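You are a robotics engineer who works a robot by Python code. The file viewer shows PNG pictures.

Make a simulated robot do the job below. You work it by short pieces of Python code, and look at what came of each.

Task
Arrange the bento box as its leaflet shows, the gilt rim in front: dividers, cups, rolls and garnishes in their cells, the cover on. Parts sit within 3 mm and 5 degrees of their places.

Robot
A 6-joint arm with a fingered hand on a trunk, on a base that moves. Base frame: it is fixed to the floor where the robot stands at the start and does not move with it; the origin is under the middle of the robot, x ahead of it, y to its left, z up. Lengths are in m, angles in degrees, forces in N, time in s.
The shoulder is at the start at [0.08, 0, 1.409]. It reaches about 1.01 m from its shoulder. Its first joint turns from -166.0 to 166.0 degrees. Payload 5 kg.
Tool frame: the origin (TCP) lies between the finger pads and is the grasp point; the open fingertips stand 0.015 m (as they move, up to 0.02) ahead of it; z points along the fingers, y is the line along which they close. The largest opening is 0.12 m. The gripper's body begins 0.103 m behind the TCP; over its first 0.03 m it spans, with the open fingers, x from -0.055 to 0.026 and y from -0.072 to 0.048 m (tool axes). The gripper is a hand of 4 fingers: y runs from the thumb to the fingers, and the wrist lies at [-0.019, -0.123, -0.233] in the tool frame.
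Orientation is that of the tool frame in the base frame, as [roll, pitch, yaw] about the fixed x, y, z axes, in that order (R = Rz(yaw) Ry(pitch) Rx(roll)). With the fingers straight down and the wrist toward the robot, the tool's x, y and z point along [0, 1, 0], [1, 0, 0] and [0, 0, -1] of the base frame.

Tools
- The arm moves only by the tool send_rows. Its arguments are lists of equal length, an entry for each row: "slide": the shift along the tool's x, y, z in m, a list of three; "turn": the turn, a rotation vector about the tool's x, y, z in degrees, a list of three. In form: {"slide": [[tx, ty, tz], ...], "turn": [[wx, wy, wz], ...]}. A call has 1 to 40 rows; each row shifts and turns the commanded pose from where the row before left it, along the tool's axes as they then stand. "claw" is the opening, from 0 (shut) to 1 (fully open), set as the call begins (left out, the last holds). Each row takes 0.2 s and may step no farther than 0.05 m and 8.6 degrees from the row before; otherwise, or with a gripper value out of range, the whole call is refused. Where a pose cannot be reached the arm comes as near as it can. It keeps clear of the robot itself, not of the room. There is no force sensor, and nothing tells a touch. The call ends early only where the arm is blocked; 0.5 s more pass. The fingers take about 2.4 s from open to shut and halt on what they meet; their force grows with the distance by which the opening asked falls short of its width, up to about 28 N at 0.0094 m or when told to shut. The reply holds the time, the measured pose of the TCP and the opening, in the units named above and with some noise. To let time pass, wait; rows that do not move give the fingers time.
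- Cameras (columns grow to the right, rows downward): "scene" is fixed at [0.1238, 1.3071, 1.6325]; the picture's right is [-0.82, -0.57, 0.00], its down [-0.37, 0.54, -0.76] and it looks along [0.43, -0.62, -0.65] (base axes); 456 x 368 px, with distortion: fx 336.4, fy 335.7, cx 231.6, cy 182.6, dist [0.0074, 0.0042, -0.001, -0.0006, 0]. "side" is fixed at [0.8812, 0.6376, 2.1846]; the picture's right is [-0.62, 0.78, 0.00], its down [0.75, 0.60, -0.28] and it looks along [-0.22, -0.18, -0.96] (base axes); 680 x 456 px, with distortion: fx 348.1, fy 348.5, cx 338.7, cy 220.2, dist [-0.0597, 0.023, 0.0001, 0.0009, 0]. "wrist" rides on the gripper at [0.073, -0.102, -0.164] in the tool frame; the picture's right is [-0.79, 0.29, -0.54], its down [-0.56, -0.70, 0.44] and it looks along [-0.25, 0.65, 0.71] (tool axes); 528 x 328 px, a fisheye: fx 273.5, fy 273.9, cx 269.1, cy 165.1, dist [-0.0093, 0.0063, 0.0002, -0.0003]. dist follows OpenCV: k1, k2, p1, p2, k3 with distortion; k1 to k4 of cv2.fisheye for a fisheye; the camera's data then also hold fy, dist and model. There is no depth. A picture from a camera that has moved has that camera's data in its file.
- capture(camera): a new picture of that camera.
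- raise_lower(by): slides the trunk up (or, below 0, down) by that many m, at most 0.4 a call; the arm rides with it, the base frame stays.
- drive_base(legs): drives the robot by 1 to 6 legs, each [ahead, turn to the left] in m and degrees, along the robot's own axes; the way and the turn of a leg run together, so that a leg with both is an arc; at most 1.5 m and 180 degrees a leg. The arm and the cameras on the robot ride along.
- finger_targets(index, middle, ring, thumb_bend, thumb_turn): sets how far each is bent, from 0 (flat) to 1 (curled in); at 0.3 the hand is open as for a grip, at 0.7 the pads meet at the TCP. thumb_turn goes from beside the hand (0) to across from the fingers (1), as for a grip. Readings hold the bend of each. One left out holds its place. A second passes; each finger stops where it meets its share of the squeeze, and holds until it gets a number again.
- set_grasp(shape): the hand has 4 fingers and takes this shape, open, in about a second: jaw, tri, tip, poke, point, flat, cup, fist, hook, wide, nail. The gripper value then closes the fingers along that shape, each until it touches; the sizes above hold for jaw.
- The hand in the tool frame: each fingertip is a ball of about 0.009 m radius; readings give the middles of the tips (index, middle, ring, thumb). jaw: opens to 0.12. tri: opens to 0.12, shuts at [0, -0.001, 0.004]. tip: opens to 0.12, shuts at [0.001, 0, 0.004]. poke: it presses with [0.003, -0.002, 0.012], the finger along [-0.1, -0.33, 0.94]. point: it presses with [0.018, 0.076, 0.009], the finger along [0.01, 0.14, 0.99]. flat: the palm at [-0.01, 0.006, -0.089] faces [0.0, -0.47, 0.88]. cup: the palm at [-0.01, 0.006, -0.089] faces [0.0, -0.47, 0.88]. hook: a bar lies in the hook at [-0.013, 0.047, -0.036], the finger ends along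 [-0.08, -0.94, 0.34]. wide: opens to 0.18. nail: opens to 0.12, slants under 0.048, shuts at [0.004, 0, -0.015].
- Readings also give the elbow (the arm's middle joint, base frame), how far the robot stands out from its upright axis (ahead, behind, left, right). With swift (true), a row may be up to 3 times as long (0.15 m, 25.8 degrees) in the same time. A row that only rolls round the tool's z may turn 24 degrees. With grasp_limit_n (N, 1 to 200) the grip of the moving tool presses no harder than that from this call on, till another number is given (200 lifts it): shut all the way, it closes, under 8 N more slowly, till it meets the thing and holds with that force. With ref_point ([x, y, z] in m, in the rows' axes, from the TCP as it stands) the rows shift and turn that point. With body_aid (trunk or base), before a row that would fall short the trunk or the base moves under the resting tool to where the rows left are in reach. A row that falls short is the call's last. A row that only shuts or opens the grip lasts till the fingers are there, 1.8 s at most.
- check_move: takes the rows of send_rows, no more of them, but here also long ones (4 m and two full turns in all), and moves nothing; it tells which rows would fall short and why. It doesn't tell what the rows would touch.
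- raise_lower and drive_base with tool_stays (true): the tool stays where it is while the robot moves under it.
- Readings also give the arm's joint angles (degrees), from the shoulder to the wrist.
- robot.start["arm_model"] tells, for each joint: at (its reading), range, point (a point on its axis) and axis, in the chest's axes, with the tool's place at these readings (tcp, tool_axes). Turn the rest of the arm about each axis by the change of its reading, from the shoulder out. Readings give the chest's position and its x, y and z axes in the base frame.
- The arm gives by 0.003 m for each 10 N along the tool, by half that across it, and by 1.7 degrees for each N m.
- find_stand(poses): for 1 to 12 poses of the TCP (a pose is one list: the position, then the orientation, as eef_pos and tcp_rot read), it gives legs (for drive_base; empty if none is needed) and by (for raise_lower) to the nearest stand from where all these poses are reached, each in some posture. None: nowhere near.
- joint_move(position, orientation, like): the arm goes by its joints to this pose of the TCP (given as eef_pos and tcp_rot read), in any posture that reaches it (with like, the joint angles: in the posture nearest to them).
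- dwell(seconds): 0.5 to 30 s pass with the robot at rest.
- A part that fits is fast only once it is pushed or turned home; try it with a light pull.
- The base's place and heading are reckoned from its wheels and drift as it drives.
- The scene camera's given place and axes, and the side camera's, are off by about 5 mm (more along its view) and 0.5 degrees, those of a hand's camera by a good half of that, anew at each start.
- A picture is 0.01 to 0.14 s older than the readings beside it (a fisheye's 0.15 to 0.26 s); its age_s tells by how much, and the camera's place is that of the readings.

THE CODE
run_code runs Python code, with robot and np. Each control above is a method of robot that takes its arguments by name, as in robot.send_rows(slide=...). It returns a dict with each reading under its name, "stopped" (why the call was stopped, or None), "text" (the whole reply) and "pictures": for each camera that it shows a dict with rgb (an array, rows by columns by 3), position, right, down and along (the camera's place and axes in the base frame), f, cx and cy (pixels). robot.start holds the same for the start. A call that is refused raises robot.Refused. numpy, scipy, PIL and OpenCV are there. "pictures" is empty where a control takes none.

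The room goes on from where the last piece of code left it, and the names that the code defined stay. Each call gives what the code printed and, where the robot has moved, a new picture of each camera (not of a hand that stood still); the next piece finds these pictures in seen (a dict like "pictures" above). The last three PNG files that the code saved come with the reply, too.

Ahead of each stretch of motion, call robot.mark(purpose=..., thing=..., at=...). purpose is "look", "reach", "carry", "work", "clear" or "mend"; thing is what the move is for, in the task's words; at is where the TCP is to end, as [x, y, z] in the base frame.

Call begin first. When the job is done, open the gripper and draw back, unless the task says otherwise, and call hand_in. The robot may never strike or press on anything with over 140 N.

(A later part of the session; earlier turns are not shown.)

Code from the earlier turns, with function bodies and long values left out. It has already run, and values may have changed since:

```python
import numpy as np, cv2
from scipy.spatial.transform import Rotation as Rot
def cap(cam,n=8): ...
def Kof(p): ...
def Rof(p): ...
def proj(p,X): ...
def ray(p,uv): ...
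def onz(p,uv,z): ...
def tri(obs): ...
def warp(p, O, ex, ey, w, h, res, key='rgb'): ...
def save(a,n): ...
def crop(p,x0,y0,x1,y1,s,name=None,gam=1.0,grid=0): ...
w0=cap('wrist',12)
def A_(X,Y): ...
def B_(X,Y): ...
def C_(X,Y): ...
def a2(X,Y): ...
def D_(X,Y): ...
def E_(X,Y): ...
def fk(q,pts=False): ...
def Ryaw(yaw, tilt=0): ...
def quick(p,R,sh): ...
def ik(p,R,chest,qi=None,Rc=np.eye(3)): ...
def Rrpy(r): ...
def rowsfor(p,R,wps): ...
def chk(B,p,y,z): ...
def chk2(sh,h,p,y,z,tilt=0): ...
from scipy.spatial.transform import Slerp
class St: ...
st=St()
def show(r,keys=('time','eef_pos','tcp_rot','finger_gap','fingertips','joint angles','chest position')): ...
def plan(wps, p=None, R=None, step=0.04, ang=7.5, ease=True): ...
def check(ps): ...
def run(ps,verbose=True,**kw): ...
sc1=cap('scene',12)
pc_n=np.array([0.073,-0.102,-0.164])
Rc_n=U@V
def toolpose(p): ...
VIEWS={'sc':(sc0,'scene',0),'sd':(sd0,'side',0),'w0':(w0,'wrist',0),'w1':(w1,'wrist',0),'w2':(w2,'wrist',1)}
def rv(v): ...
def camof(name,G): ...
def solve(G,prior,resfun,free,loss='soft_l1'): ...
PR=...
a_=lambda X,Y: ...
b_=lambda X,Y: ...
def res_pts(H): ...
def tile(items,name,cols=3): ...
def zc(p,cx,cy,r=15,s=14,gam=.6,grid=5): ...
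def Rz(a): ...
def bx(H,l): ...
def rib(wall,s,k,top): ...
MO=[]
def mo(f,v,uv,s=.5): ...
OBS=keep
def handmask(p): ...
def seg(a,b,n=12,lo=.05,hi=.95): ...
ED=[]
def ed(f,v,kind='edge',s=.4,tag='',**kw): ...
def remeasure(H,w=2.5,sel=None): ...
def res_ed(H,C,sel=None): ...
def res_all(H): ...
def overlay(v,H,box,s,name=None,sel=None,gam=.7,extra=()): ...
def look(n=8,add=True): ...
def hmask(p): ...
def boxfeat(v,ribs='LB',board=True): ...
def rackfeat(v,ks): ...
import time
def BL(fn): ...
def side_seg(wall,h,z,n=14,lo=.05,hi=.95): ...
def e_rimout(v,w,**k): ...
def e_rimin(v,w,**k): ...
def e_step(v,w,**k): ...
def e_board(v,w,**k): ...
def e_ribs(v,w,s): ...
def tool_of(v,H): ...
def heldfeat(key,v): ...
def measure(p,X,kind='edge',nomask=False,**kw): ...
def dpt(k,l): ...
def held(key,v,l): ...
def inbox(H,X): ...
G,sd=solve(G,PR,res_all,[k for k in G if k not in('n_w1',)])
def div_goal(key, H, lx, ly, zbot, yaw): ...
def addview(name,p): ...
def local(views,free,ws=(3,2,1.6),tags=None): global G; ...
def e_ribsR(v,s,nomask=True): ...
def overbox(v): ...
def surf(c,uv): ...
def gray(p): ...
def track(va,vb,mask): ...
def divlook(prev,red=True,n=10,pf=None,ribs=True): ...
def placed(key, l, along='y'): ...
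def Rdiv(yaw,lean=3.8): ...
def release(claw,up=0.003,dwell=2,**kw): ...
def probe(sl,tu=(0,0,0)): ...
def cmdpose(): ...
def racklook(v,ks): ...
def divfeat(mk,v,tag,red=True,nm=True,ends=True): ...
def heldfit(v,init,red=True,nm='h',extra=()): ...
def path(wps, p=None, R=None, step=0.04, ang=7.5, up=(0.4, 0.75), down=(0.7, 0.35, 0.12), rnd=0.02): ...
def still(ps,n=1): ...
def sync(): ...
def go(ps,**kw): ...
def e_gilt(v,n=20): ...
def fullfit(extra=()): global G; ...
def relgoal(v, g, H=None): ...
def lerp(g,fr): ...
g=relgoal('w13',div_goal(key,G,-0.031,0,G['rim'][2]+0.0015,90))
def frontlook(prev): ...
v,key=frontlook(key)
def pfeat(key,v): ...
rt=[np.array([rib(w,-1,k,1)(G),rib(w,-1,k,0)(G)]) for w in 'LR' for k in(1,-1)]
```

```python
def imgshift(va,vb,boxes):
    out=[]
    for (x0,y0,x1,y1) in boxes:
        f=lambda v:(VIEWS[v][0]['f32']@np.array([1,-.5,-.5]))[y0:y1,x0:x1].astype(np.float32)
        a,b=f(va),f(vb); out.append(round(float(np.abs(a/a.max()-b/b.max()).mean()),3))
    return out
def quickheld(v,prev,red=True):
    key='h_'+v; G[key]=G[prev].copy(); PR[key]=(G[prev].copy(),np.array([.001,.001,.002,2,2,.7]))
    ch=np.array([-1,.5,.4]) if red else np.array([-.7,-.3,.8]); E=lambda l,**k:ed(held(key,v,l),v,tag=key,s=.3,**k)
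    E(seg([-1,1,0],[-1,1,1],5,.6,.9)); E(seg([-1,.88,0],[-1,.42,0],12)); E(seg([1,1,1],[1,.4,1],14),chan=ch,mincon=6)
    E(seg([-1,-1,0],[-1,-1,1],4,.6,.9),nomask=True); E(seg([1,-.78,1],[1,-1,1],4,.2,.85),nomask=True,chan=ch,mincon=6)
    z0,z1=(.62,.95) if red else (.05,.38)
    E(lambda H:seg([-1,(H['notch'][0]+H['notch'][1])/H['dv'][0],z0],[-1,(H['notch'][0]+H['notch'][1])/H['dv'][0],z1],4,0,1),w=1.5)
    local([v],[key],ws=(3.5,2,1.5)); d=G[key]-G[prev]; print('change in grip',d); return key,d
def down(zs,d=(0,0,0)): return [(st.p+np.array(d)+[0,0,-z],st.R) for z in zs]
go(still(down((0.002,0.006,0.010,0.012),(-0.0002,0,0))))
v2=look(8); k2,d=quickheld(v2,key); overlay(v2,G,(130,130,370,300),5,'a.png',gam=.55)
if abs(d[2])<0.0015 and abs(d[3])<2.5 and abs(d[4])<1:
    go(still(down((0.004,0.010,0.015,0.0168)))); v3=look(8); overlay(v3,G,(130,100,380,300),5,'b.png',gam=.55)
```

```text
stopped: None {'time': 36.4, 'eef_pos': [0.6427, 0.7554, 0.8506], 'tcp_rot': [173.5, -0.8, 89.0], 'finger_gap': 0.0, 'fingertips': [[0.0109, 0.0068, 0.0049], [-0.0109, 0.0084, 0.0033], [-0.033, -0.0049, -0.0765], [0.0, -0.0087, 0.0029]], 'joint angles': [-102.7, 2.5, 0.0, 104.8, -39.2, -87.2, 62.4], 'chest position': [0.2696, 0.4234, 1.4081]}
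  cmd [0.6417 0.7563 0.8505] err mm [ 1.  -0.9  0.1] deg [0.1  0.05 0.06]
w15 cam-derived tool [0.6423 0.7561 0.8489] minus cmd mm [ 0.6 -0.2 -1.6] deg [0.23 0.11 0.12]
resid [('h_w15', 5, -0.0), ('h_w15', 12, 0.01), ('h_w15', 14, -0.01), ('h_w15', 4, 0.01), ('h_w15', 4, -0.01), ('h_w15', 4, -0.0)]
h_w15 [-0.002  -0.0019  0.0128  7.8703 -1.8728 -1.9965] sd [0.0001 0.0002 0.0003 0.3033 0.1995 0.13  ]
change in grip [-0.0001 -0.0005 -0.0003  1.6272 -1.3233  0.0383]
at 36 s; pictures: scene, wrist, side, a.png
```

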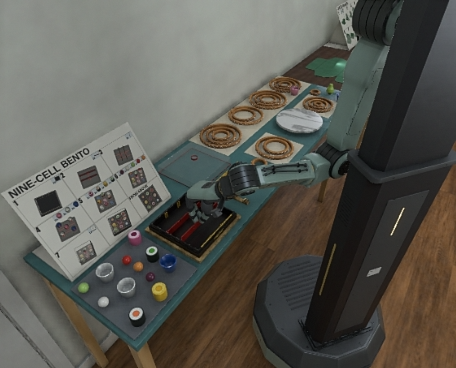

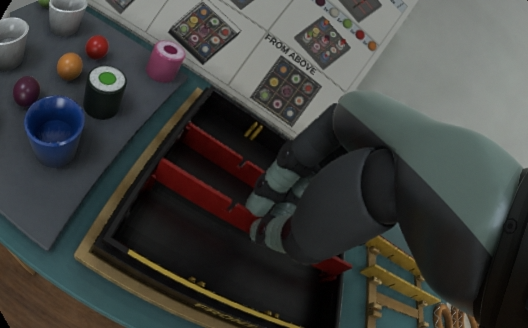

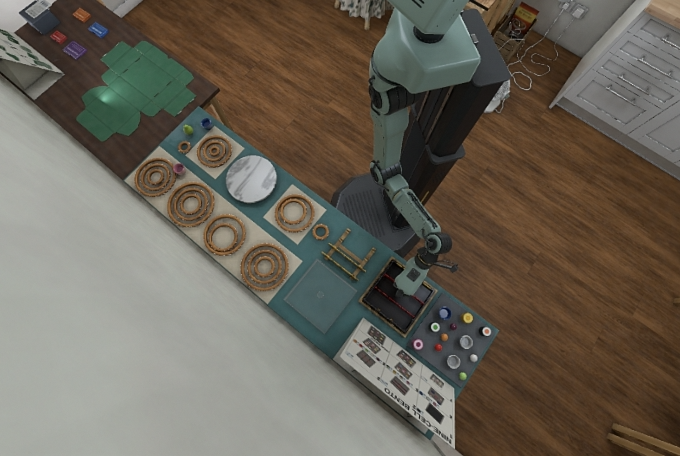

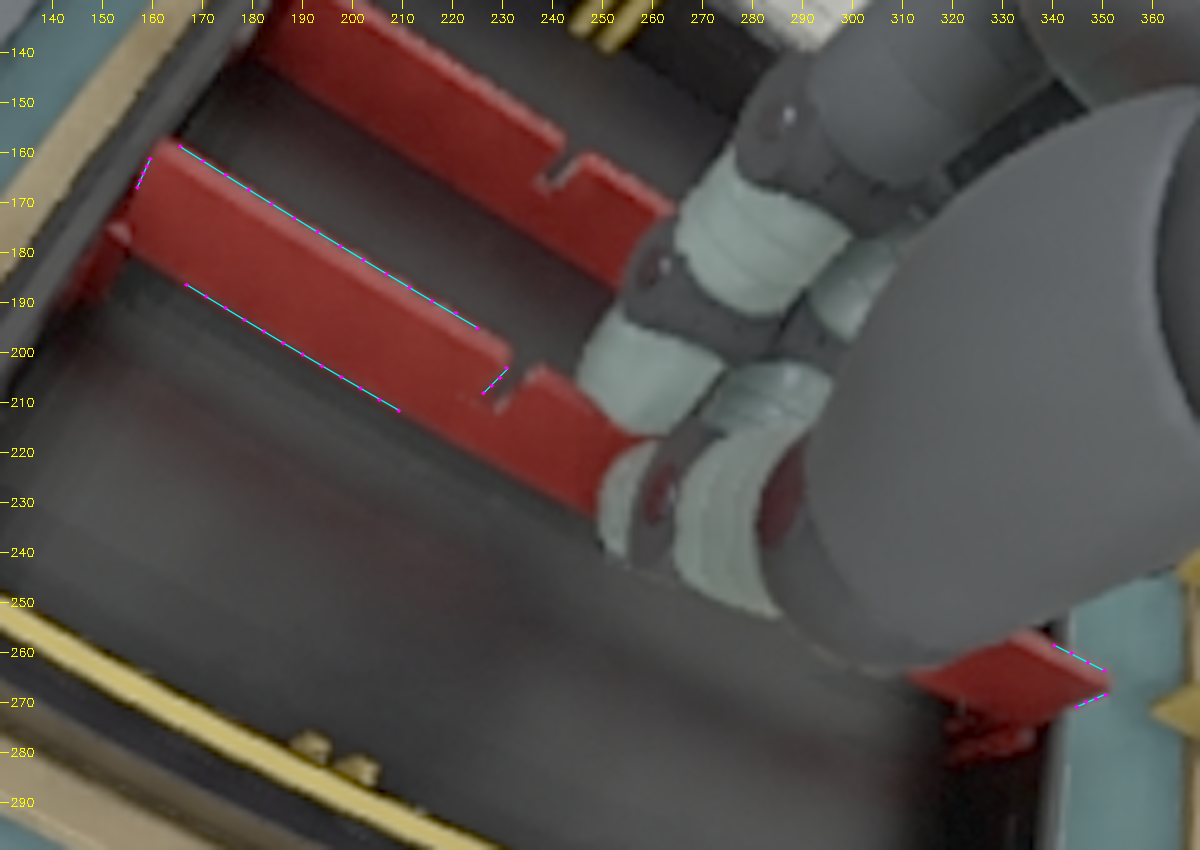

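```python
go(still(down((0.003,0.008,0.013,0.0168),(-0.0007,0.0002,0)))); v3=look(10); v=v3
e_gilt(v); e_step(v,'L',lo=.15); e_board(v,'L'); e_ribs(v,'B',1); pfeat('pB',v)
ed(BL(lambda H:side_seg('R',H['rim'][1],H['rim'][2],8,.7,.97)),v,tag='rimoutR',chan=np.array([-1,.5,.5]),mincon=4)
local([v],['n_'+v],ws=(3.5,2,1.6))
G['pF']=np.array([-0.031,0,0.833,0.833,0]); PR['pF']=(G['pF'].copy(),np.array([.0004,.0003,.01,.01,2]))
pfeat('pF',v); ed(placed('pF',seg([1,-.78,1],[1,-.93,1],4,.1,.9)),v,tag='pF',s=.3,mincon=5,nomask=True,chan=np.array([-1,.3,.3]))
local([v],['pF'],tags=['pF']); print(tool_of(v,G)[0]-st.p); overlay(v,G,(100,80,380,320),5,'b.png',gam=.55)
```

```text
stopped: None {'time': 37.7, 'eef_pos': [0.6397, 0.7569, 0.8354], 'tcp_rot': [173.3, -1.2, 88.9], 'finger_gap': 0.0, 'fingertips': [[0.0109, 0.0068, 0.0049], [-0.0109, 0.0084, 0.0033], [-0.033, -0.0049, -0.0765], [0.0, -0.0087, 0.0029]], 'joint angles': [-103.0, 2.3, 0.0, 102.3, -39.5, -85.2, 64.5], 'chest position': [0.2694, 0.423, 1.4082]}
  cmd [0.641  0.7565 0.8337] err mm [-1.3  0.4  1.7] deg [ 0.49 -0.16 -0.04]
w16 cam-derived tool [0.6411 0.7577 0.8334] minus cmd mm [ 0.   1.2 -0.3] deg [ 0.33 -0.03  0.04]
resid [('gilt', 18, 0.13), ('gilt', 16, -0.1), ('stepL', 14, -0.18), ('boardL', 14, 0.5), ('rib', 4, -0.27), ('rib', 4, -0.44), ('pB', 12, 0.03), ('pB', 12, -0.02), ('rimoutR', 7, -0.1)]
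n_w16 [-0.0005 -0.0008  0.001   0.0665 -0.0205 -0.0489] sd [0.0001 0.0001 0.0001 0.077  0.0667 0.0459]
resid [('pF', 12, 0.0), ('pF', 12, 0.01), ('pF', 4, -0.04)]
pF [-0.031   0.      0.833   0.8329 -0.0398] sd [0.0004 0.0003 0.0006 0.0006 0.3118]
[-0.0004  0.0004  0.0007]
at 38 s; pictures: scene, wrist, side, b.png
```

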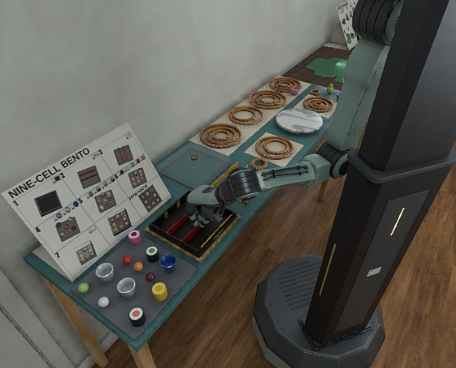

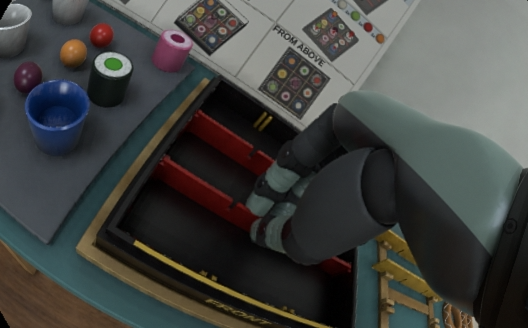

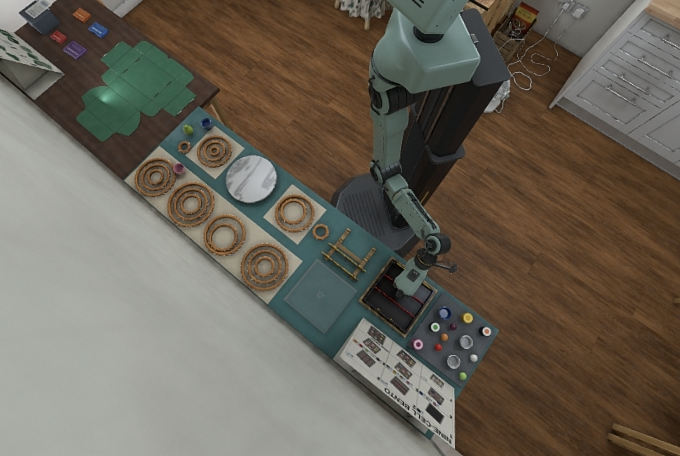

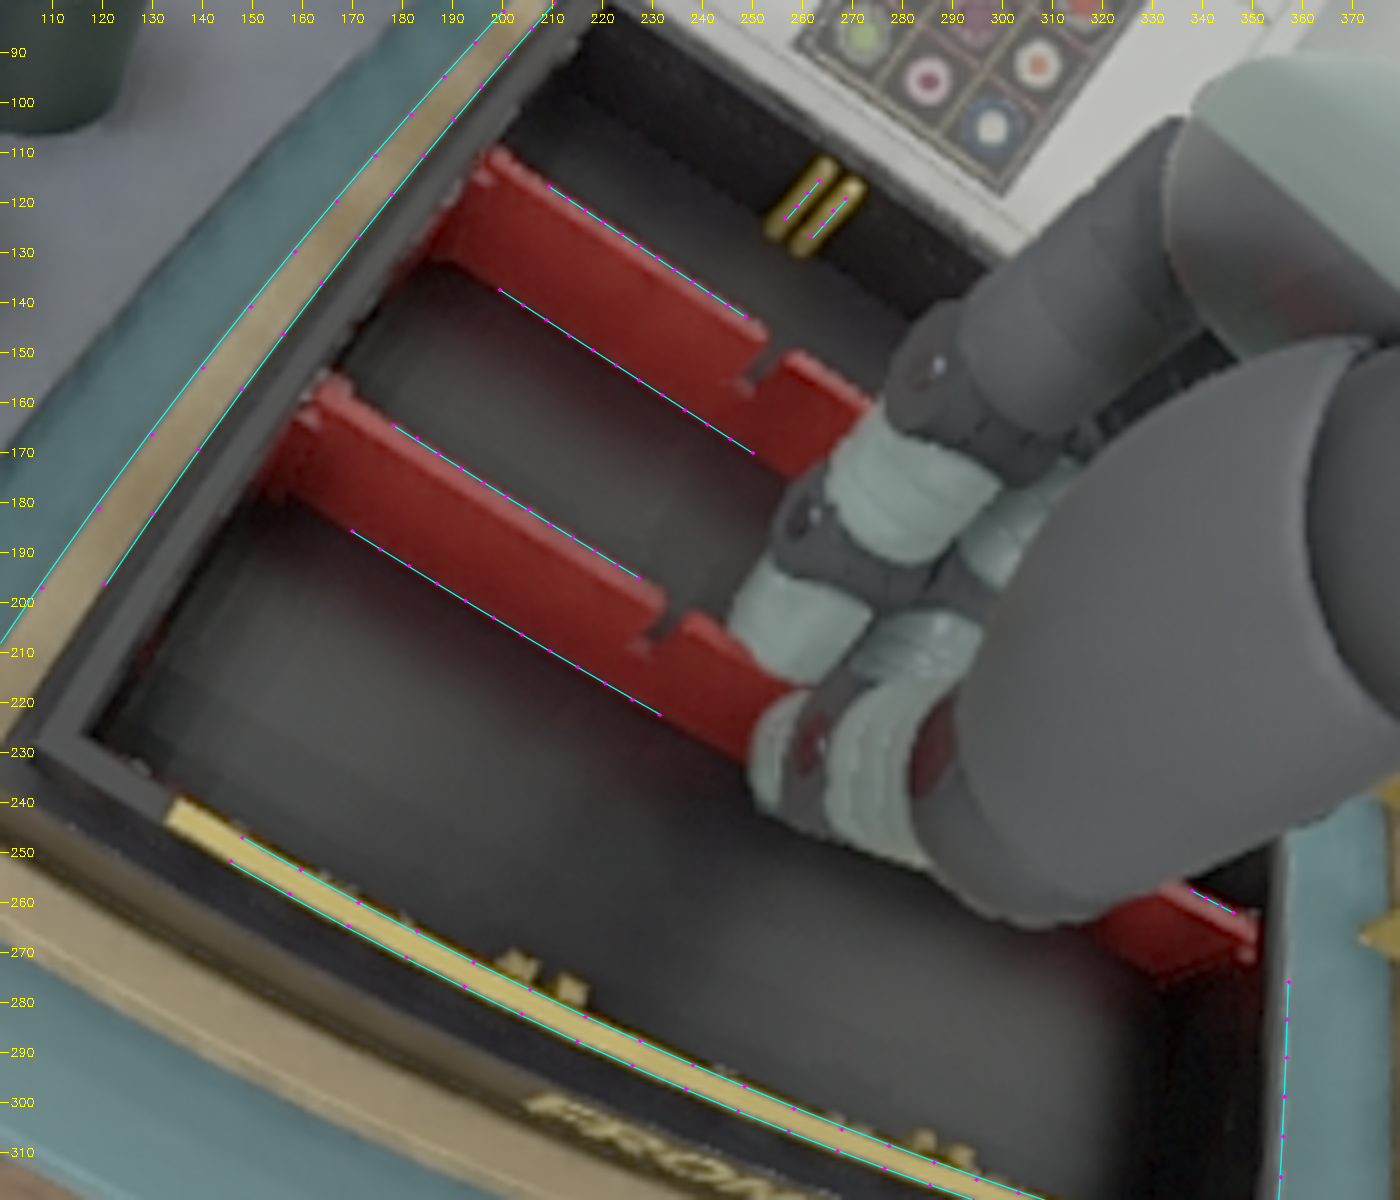

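```python
tile([crop(VIEWS['w11'][0],175,15,375,175,5,None,1.0,10),crop(VIEWS['w12'][0],190,10,390,170,5,None,1.0,10)],'a.png',2)
a=crop(sc1,150,135,240,200,14,None,1,5); save((a.astype(float)-60)*2.2,'b.png')
ct=dict(position=pc_n+G['mount'][:3],f=273.5,fy=273.9,cx=269.1,cy=165.1,dist=w0['dist'],model='fisheye'); Rm=rv(G['mount'][3:])@Rc_n; ct['right'],ct['down'],ct['along']=Rm.T
def onx(uv,x): d=ray(ct,uv); return ct['position']+d*((x-ct['position'][0])/d[:,0])[:,None]
print('closed pins',onx([(262.3,182),(287,151.3)],0.020)); print('open .02 pins',onx([(266,169),(290.5,138)],0.020))
print('closed outline',onx([(246.5,201),(253,190),(254.5,183),(259,174),(266,170),(271,163),(277,158),(281,145),(292,139),(333,103)],0.012))
for nm_,o in {'FLbot':[('w11',(186.6,97.3)),('w3',(210.5,74)),('w2',(233,113)),('w0',(199,74.5)),('sc',(199,191.3))],'BLtop':[('w11',(255,27.5)),('w3',(271,12.5)),('w2',(281,47.5)),('w0',(238.7,32.5))],'knob':[('w11',(300.5,81)),('w3',(311.7,62)),('w2',(318.7,98.3)),('w0',(261.3,64.3)),('sc',(193.8,157.2)),('sd',(319.8,294.2))]}.items():
    X,e=tri([(camof(v,G),np.array(uv)) for v,uv in o]); print(nm_,X,e)
```

```text
closed pins [[ 0.02    0.0187 -0.0107]
 [ 0.02    0.0355 -0.0348]]
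open .02 pins [[ 0.02    0.0344 -0.0074]
 [ 0.02    0.0525 -0.0326]]
closed outline [[ 0.012   0.0245  0.0308]
 [ 0.012   0.0349  0.0261]
 [ 0.012   0.0454  0.03  ]
 [ 0.012   0.0558  0.0281]
 [ 0.012   0.0526  0.0142]
 [ 0.012   0.0582  0.0089]
 [ 0.012   0.0584 -0.0004]
 [ 0.012   0.0777  0.002 ]
 [ 0.012   0.0708 -0.0175]
 [ 0.012   0.0734 -0.0686]]
FLbot [0.7585 0.6188 0.8019] [array([ 1.1, -0.4]), array([0.3, 0.2]), array([0.4, 0.3]), array([-0.5, -0.4]), array([0.1, 0.3])]
BLtop [0.9573 0.6206 0.8374] [array([ 0.8, -0.2]), array([-0.4,  0.1]), array([-0.3,  0.2]), array([-0. , -0.1])]
knob [0.8611 0.5189 0.855 ] [array([0.4, 0.1]), array([ 0.7, -0.3]), array([-0.4, -0.1]), array([-0.2,  0.1]), array([0. , 0.1]), array([-0.1, -0. ])]
at 38 s; pictures: a.png, b.png
```

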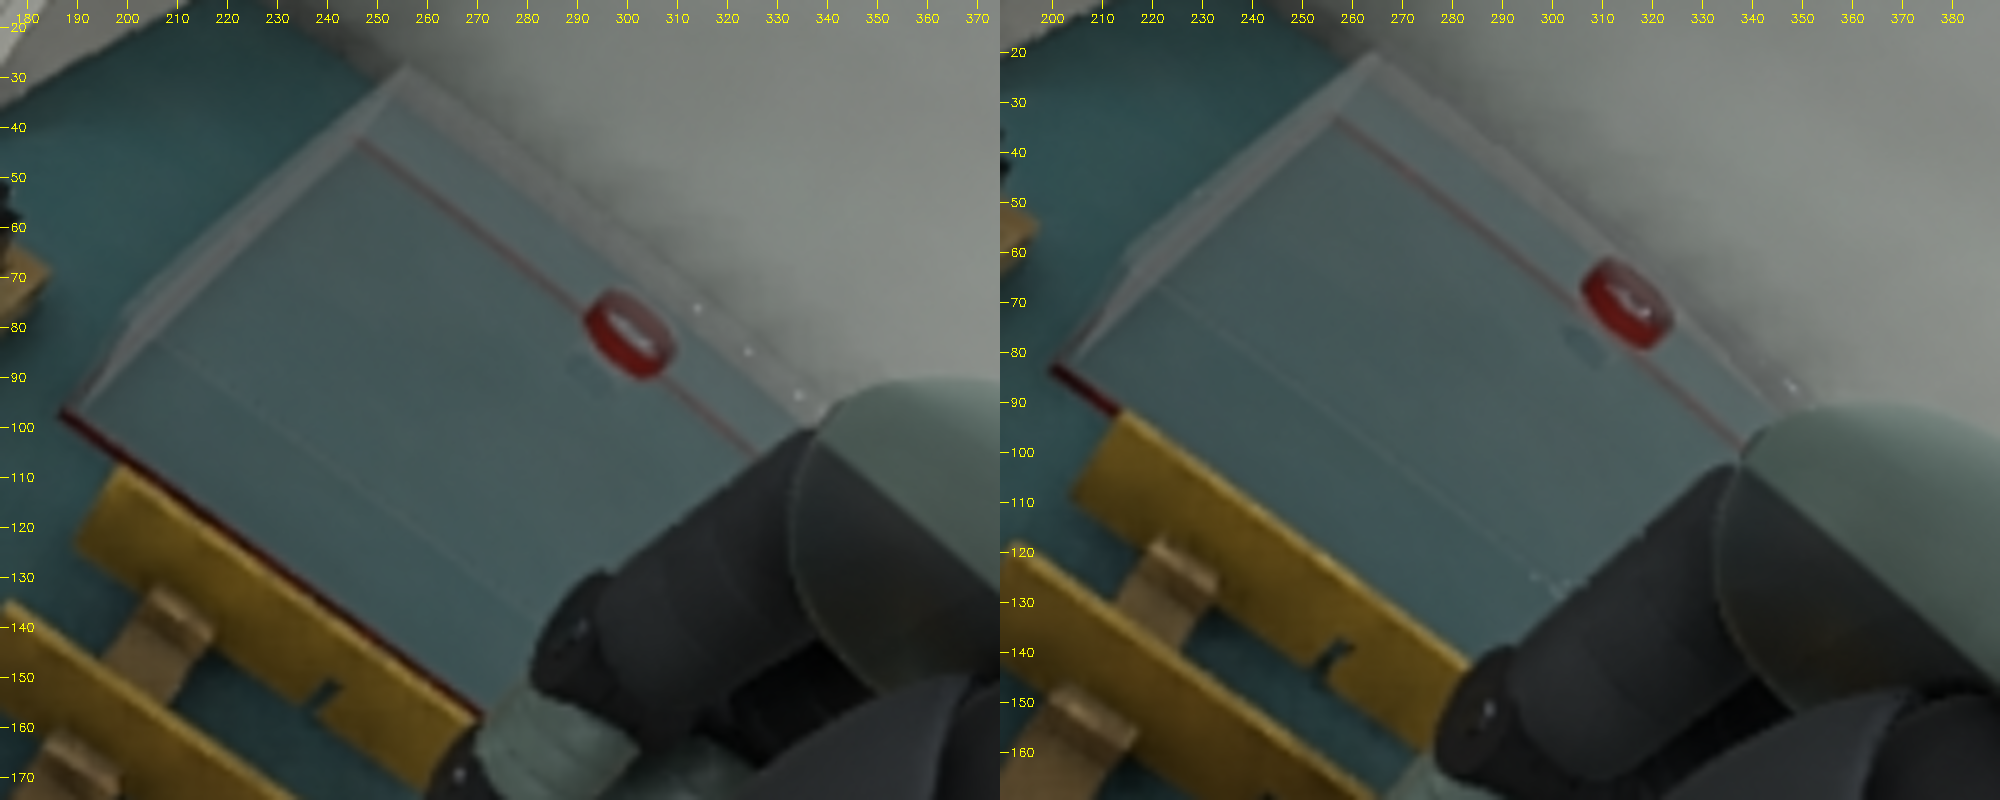

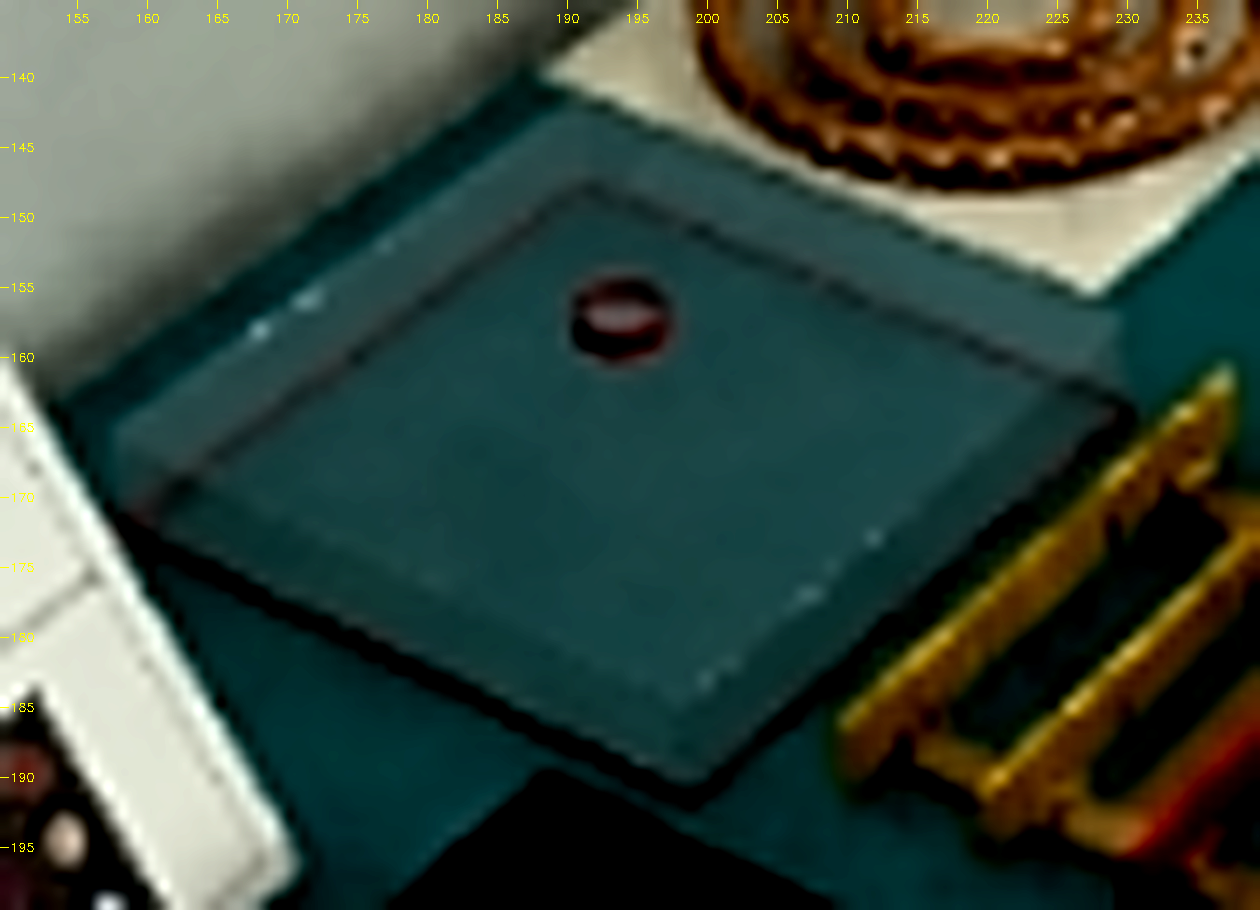

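```python
robot.mark(purpose='clear',thing='second red divider',at=[0.641,0.757,0.86])
ps=[(st.p+[0,0,0.001],st.R)]*2+[(st.p+[0,0,0.006],st.R),(st.p+[0,0,0.022],st.R)]
go(ps,claw=0.15)
gp=np.array([0.6822,0.5055,0.827]); gR=Rdiv(90.9,4.5)
robot.mark(purpose='reach',thing='first yellow divider',at=gp.round(3).tolist())
ps=path([(st.p+[0.003,-0.02,0.018],st.R),(gp+[-0.003,0.03,0.05],gR),(gp+[0,0,0.036],gR),(gp,gR)],up=(.5,),down=(.7,.45,.3,.12),rnd=0.012)
for p_,_ in ps: print(p_)
go(ps)
r=robot.send_rows(slide=[[0,0,0]],turn=[[0,0,0]],claw=0.0,grasp_limit_n=14); st.r=r; show(r)
v=look(8); key=heldfit(v,[-0.001,-0.0015,0.0095,4.5,0,0],red=False,nm='r'); overlay(v,G,(130,130,370,300),5,'a.png')
```

```text
stopped: None {'time': 39.0, 'eef_pos': [0.6396, 0.7576, 0.8545], 'tcp_rot': [173.5, -0.9, 89.0], 'finger_gap': 0.0175, 'fingertips': [[0.0113, 0.0184, 0.0045], [-0.0107, 0.0184, 0.0044], [-0.0326, -0.0084, -0.0691], [-0.0001, -0.0198, 0.0032]], 'joint angles': [-103.0, 2.8, 0.0, 105.2, -39.2, -87.9, 62.2], 'chest position': [0.2696, 0.4234, 1.4081]}
  cmd [0.641  0.7565 0.8557] err mm [-1.4  1.1 -1.2] deg [0.2  0.05 0.06]
[0.6431 0.7427 0.8677]
[0.649  0.7082 0.8741]
[0.6554 0.6715 0.8747]
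[0.6618 0.6349 0.8754]
[0.6682 0.5982 0.876 ]
[0.6746 0.5615 0.8766]
[0.6802 0.5258 0.8724]
[0.682  0.5072 0.8583]
[0.6822 0.5055 0.8426]
[0.6822 0.5055 0.8315]
[0.6822 0.5055 0.827 ]
stopped: None {'time': 41.7, 'eef_pos': [0.6821, 0.5053, 0.8273], 'tcp_rot': [175.5, -0.1, 90.8], 'finger_gap': 0.0179, 'fingertips': [[0.0113, 0.0184, 0.0045], [-0.0122, 0.0177, 0.0056], [-0.033, -0.0079, -0.0667], [-0.0001, -0.0198, 0.0032]], 'joint angles': [-63.8, -20.6, 0.0, 123.1, -19.0, -65.3, 28.8], 'chest position': [0.2697, 0.4233, 1.4081]}
  cmd [0.6822 0.5055 0.827 ] err mm [-0.1 -0.2  0.3] deg [ 0.1  0.  -0.1]
stopped: None {'time': 43.2, 'eef_pos': [0.682, 0.5054, 0.8275], 'tcp_rot': [175.5, -0.2, 90.8], 'finger_gap': 0.0, 'fingertips': [[0.0105, 0.0055, 0.0047], [-0.0099, 0.0057, 0.0041], [-0.0331, -0.008, -0.0726], [-0.0007, -0.0101, 0.0034]], 'joint angles': [-63.8, -20.6, 0.0, 123.1, -19.0, -65.3, 28.8], 'chest position': [0.2695, 0.4233, 1.4081]}
w17 cam-derived tool [0.6818 0.505  0.8255] minus cmd mm [-0.4 -0.5 -1.5] deg [ 0.1   0.07 -0.06]
resid [('h_w17', 7, -0.01), ('h_w17', 4, 0.04), ('h_w17', 15, -0.01), ('h_w17', 5, -0.01), ('h_w17', 5, -0.0), ('h_w17', 4, 0.02), ('h_w17', 4, -0.01), ('h_w17', 4, 0.03)]
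h_w17 [-0.0008 -0.0025  0.0081  7.0467 -0.3751 -0.003 ] sd [0.0001 0.0002 0.0003 0.3154 0.2192 0.1438]
at 43 s; pictures: scene, wrist, side, a.png
```

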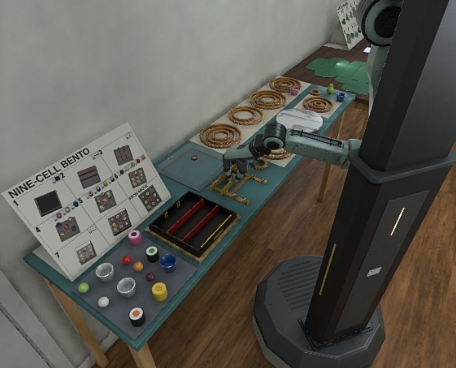

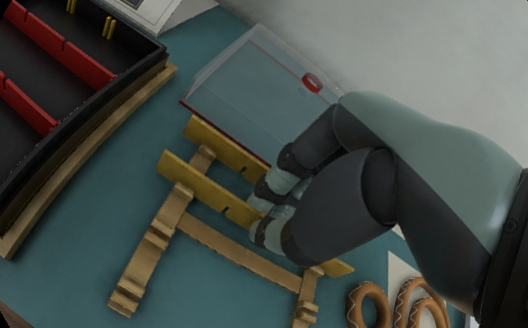

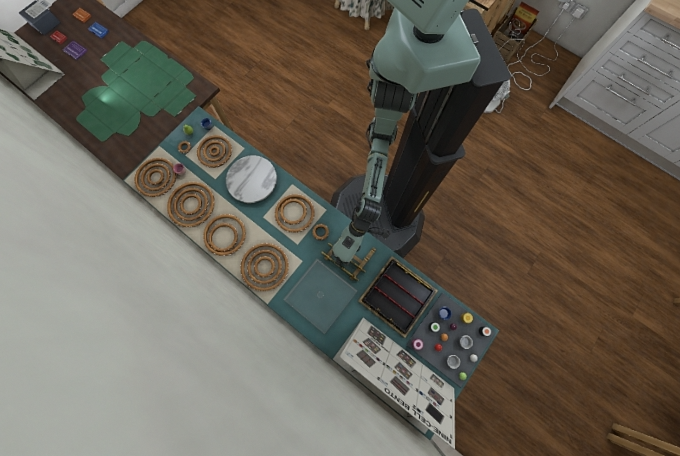

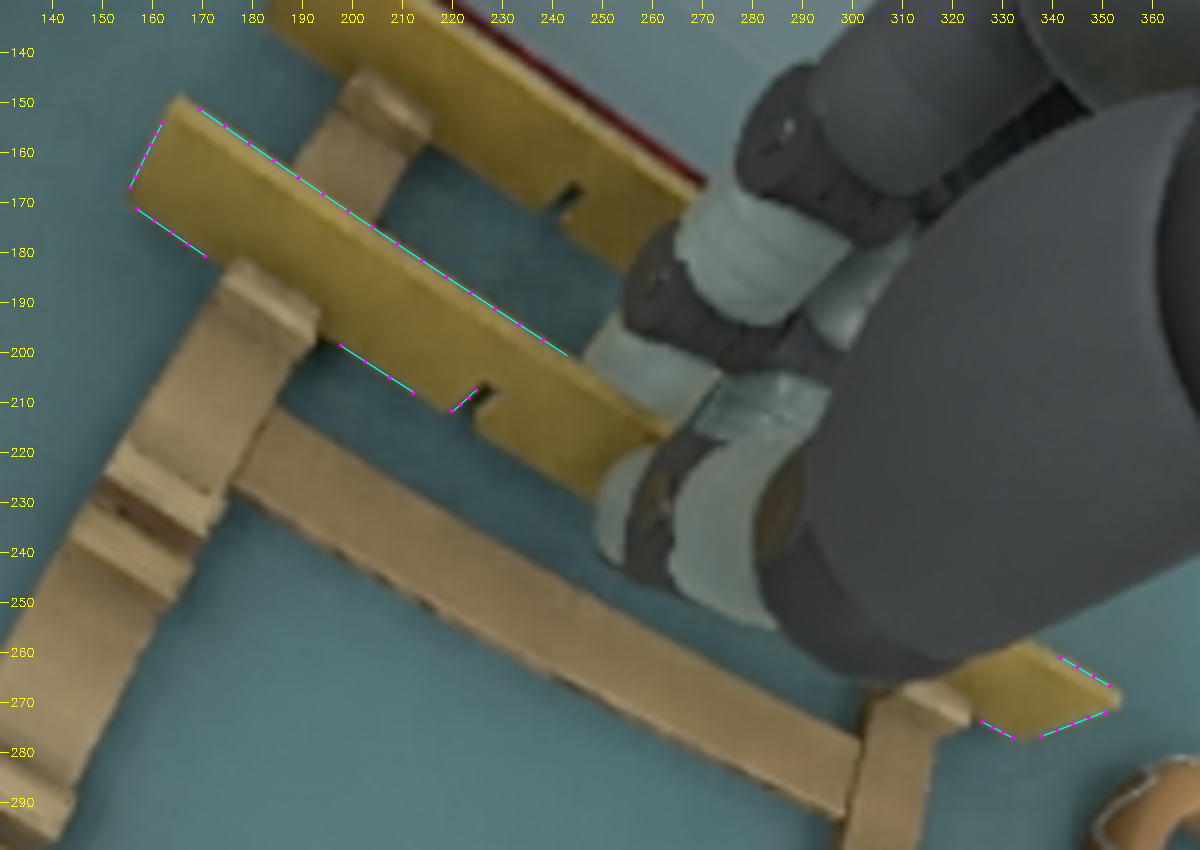

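```python
g=div_goal(key,G,0,0.031,G['rim'][2]+0.008,180); print(g[0],Rot.from_matrix(g[1]).as_euler('xyz',degrees=True))
robot.mark(purpose='carry',thing='first yellow divider',at=[round(float(g[0][0]),3),round(float(g[0][1]),3),0.83])
def rmix(Ra,Rb,f): return Slerp([0,1],Rot.from_matrix([Ra,Rb]))(f).as_matrix()
ps=[(st.p+[0,0,0.006],st.R),(st.p+[0,0,0.02],st.R)]
ps+=path([(st.p+[0,0.003,0.046],st.R),(st.p+[0,0.03,0.055],rmix(st.R,g[1],.1)),(g[0]+[0,-0.015,0.015],rmix(st.R,g[1],.96)),g],p=ps[-1][0],R=st.R,up=(.6,))
go(still(ps)); v=look(12); crop(VIEWS[v][0],40,40,400,328,4,'a.png',.6,10)
```

```text
[0.6711 0.7871 0.8628] [ 172.9532   -0.3743 -179.1927]
stopped: None {'time': 47.3, 'eef_pos': [0.6707, 0.7873, 0.8618], 'tcp_rot': [172.9, -0.1, -179.4], 'finger_gap': 0.0, 'fingertips': [[0.012, 0.0065, 0.0045], [-0.0099, 0.0057, 0.0041], [-0.0343, -0.0055, -0.0783], [0.0012, -0.0109, 0.0042]], 'joint angles': [-72.6, 9.8, 0.0, 97.4, 35.1, -80.3, -52.0], 'chest position': [0.2697, 0.4233, 1.4081]}
  cmd [0.6711 0.7871 0.8628] err mm [-0.4  0.2 -1. ] deg [ 0.06 -0.27 -0.21]
w18 cam-derived tool [0.6714 0.7874 0.8608] minus cmd mm [ 0.3  0.2 -2. ] deg [-0.07 -0.11 -0.01]
at 47 s; pictures: scene, wrist, side, a.png
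```

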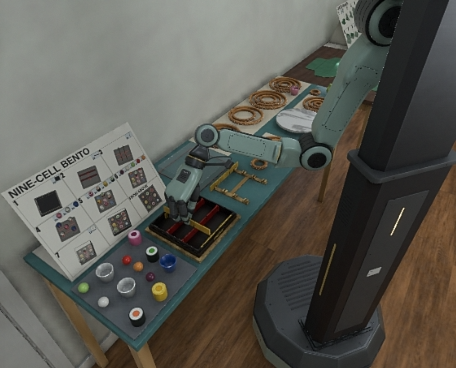

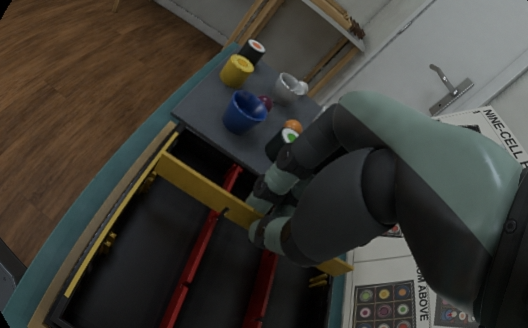

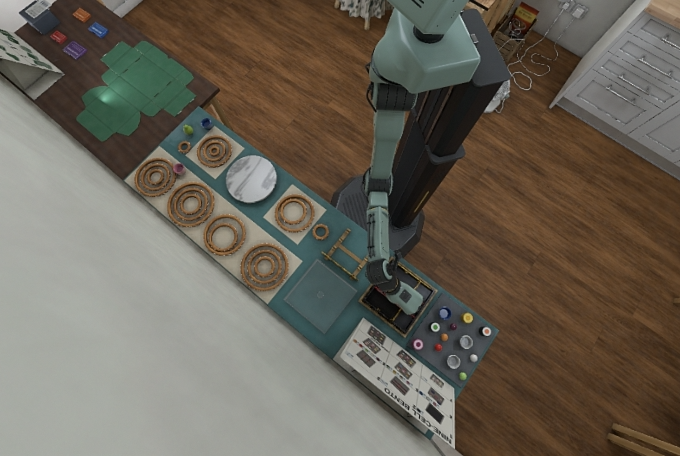

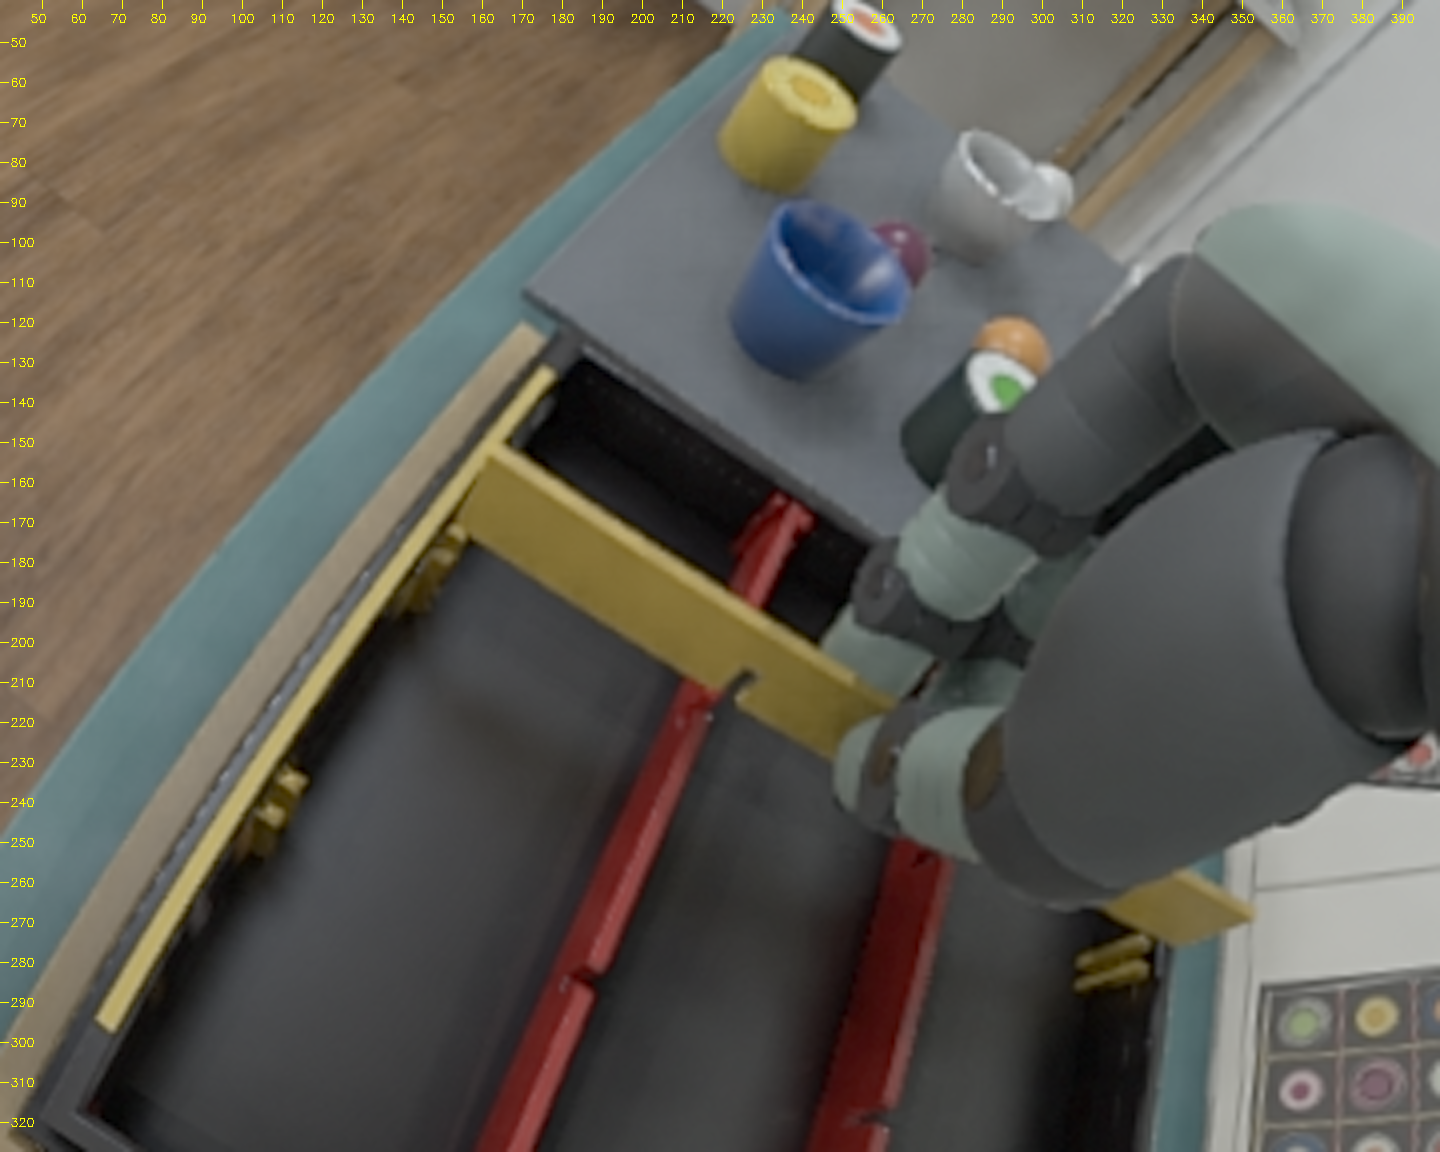

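```python
def e_ribsY(v,w,s):
    for k in (1,-1): ed(lambda H,k=k:seg(rib(w,s,k,0)(H),rib(w,s,k,1)(H),5,.15,.7),v,'ridge',tag='rib',w=1.8,mincon=4,s=.4,nomask=True)
def yview(v,s=1,skip=(.25,.55)):
    ed(BL(lambda H:seg([-H['gilt'][0]+H['gw'],H['gilt'][1],H['gilt'][2]],[-H['gilt'][0]+H['gw'],-H['gilt'][1],H['gilt'][2]],20)),v,tag='gilt',chan=np.array([-.4,-.5,-.1]),s=.4)
    ed(BL(lambda H:seg([-H['gilt'][0]-H['gw'],H['gilt'][1],H['gilt'][2]],[-H['gilt'][0]-H['gw'],-H['gilt'][1],H['gilt'][2]],20)),v,tag='gilt',chan=np.array([.4,.5,.1]),s=.4)
    ed(BL(lambda H:side_seg('F',H['board'][0],H['board'][1],16)),v,tag='boardF',s=.5,chan=np.array([-1,.3,.7]),mincon=4)
    ed(BL(lambda H:side_seg('L',H['rim'][1],H['rim'][2],10,.05,.5)),v,tag='rimoutL',s=.5,chan=np.array([.3,.4,.3]),mincon=3,w=1.5)
    ed(BL(lambda H:side_seg('B',H['rim'][1],H['rim'][2],8,.42 if s==1 else .75,.7 if s==1 else .97)),v,tag='rimoutB',chan=np.array([-1,.5,.5]),mincon=4)
    e_ribsY(v,'B',s)
    for k in ('pF','pB'):
        a,b=(.15,-.25) if s==1 else (-.5,-.85)
        ed(placed(k,seg([1,a,1],[1,b,1],8)),v,tag=k,s=.4,mincon=5,chan=np.array([-1,.3,.3])); ed(placed(k,seg([-1,a,0],[-1,b,0],8)),v,tag=k,s=.4,mincon=4,chan=np.array([-1,.3,.3])*-1)
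v='w18'; PR['pF']=(np.array([-0.031,0,0.833,0.833,0]),np.array([.0007,.0005,.001,.001,2])); PR['pB']=(np.array([0.031,0,0.833,0.833,0]),PR['pF'][1])
yview(v); mo(BL(lambda H:[-H['gilt'][0],-H['gilt'][1],H['gilt'][2]]),v,(65.8,296.3),.6); mo(BL(lambda H:[-H['gilt'][0],H['gilt'][1],H['gilt'][2]]),v,(175.7,131.6),.6)
for s,k,uv in ((-1,1,(112.3,233.5)),(-1,-1,(107.3,242))): mo(rib('F',s,k,1),v,uv,.7)
def notchpt(key,sy): return lambda H:bx(H,[H[key][0],H[key][1]+sy*H['notch'][0],H[key][2]])
mo(notchpt('pF',-1),v,(186.7,284.3),.8); mo(notchpt('pB',-1),v,(260,319),.8)
for k,uv in (('yellow_roll',(241.5,61.5)),('salmon_roll',(256.5,45)),('blue_cup',(249,104.5))): OBS.append((k,v,np.array(uv)))
local([v],['n_'+v,'pF','pB'],ws=(4,2.5,1.6)); key=heldfit(v,G['h_w17'],red=False)
print(inbox(G,held(key,v,[[0,1,0],[0,-1,0],[0,1,1],[0,-1,1]])(G))); overlay(v,G,(40,100,380,328),5,'a.png',gam=.55)
```

```text
resid [('gilt', 20, 0.03), ('gilt', 20, -0.35), ('boardF', 16, -0.59), ('rimoutL', 8, 0.24), ('rimoutB', 4, -0.32), ('rib', 5, -0.13), ('rib', 5, -0.3), ('pF', 8, -0.01), ('pF', 8, 0.0), ('pB', 8, -0.01), ('pB', 8, -0.01)]
n_w18 [ 0.0005 -0.0006  0.0002  0.0472 -0.0791 -0.2625] sd [0.0001 0.0002 0.0002 0.0893 0.0784 0.041 ]
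pF [-0.0313 -0.0003  0.8326  0.8329  0.6882] sd [0.0002 0.0004 0.0009 0.001  0.3828]
pB [ 0.0308 -0.0003  0.8324  0.8329  0.0369] sd [0.0004 0.0004 0.0008 0.0008 0.4711]
resid [('h_w18', 7, -0.06), ('h_w18', 13, -0.06), ('h_w18', 15, 0.05), ('h_w18', 4, 0.02), ('h_w18', 4, 0.24), ('h_w18', 4, -0.13), ('h_w18', 4, 0.14)]
h_w18 [-0.0001 -0.0039  0.006   6.2676  0.5585 -1.4503] sd [0.0001 0.0002 0.0003 0.2981 0.2403 0.1521]
[[-0.0925  0.0271  0.8437]
 [ 0.0923  0.0311  0.8416]
 [-0.0922  0.0268  0.8676]
 [ 0.0926  0.0308  0.8655]]
at 47 s; pictures: a.png
```

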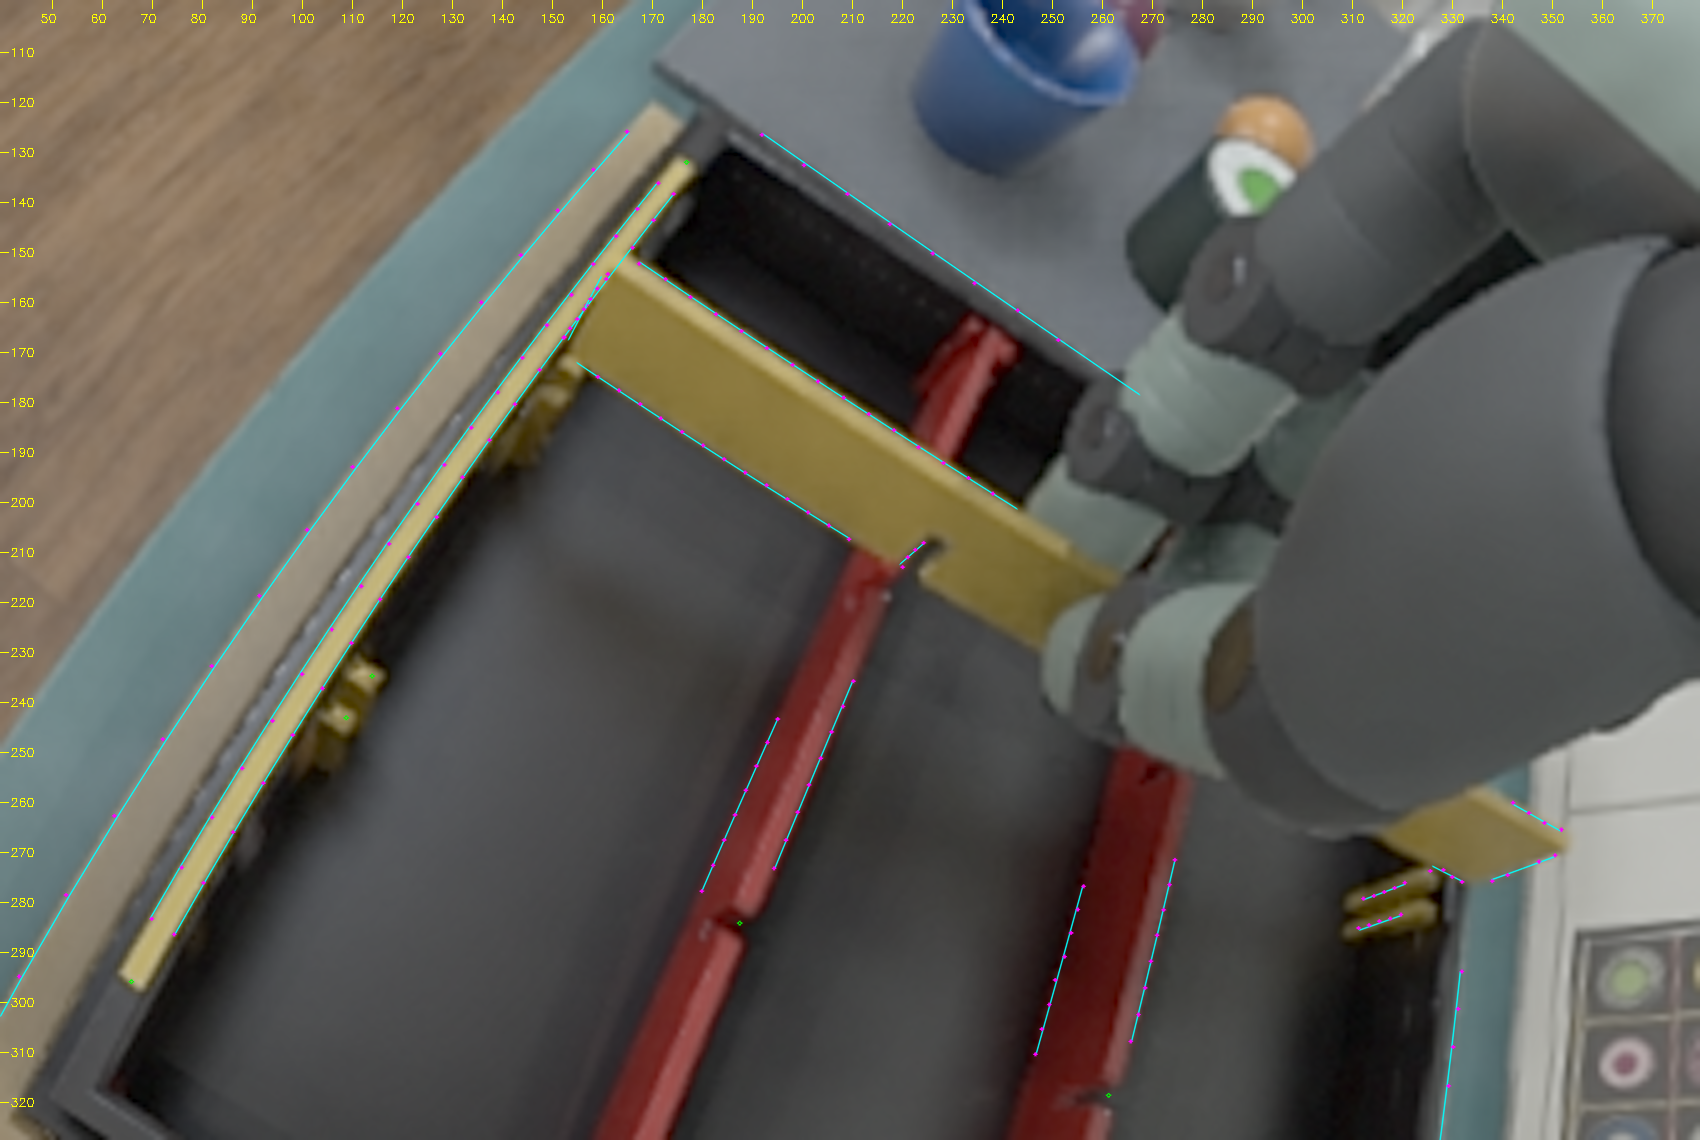

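```python
sc18=cap('scene',16); sd18=cap('side',16); VIEWS['sc18']=(sc18,'scene',0); VIEWS['sd18']=(sd18,'side',0)
ol=[held(key,'w18',[[0,1,0],[0,-1,0],[0,-1,1],[0,1,1],[0,1,0]])(G)]
tile([overlay('sc18',G,(140,180,245,265),9,extra=ol),overlay('sd18',G,(355,255,440,340),9,extra=ol),crop(sc18,140,180,245,265,9,None,.7),crop(sd18,355,255,440,340,9,None,.7)],'a.png',2)
crop(VIEWS['w18'][0],135,130,195,200,14,'b.png',.8,5)
```

```text
at 47 s; pictures: a.png, b.png
```

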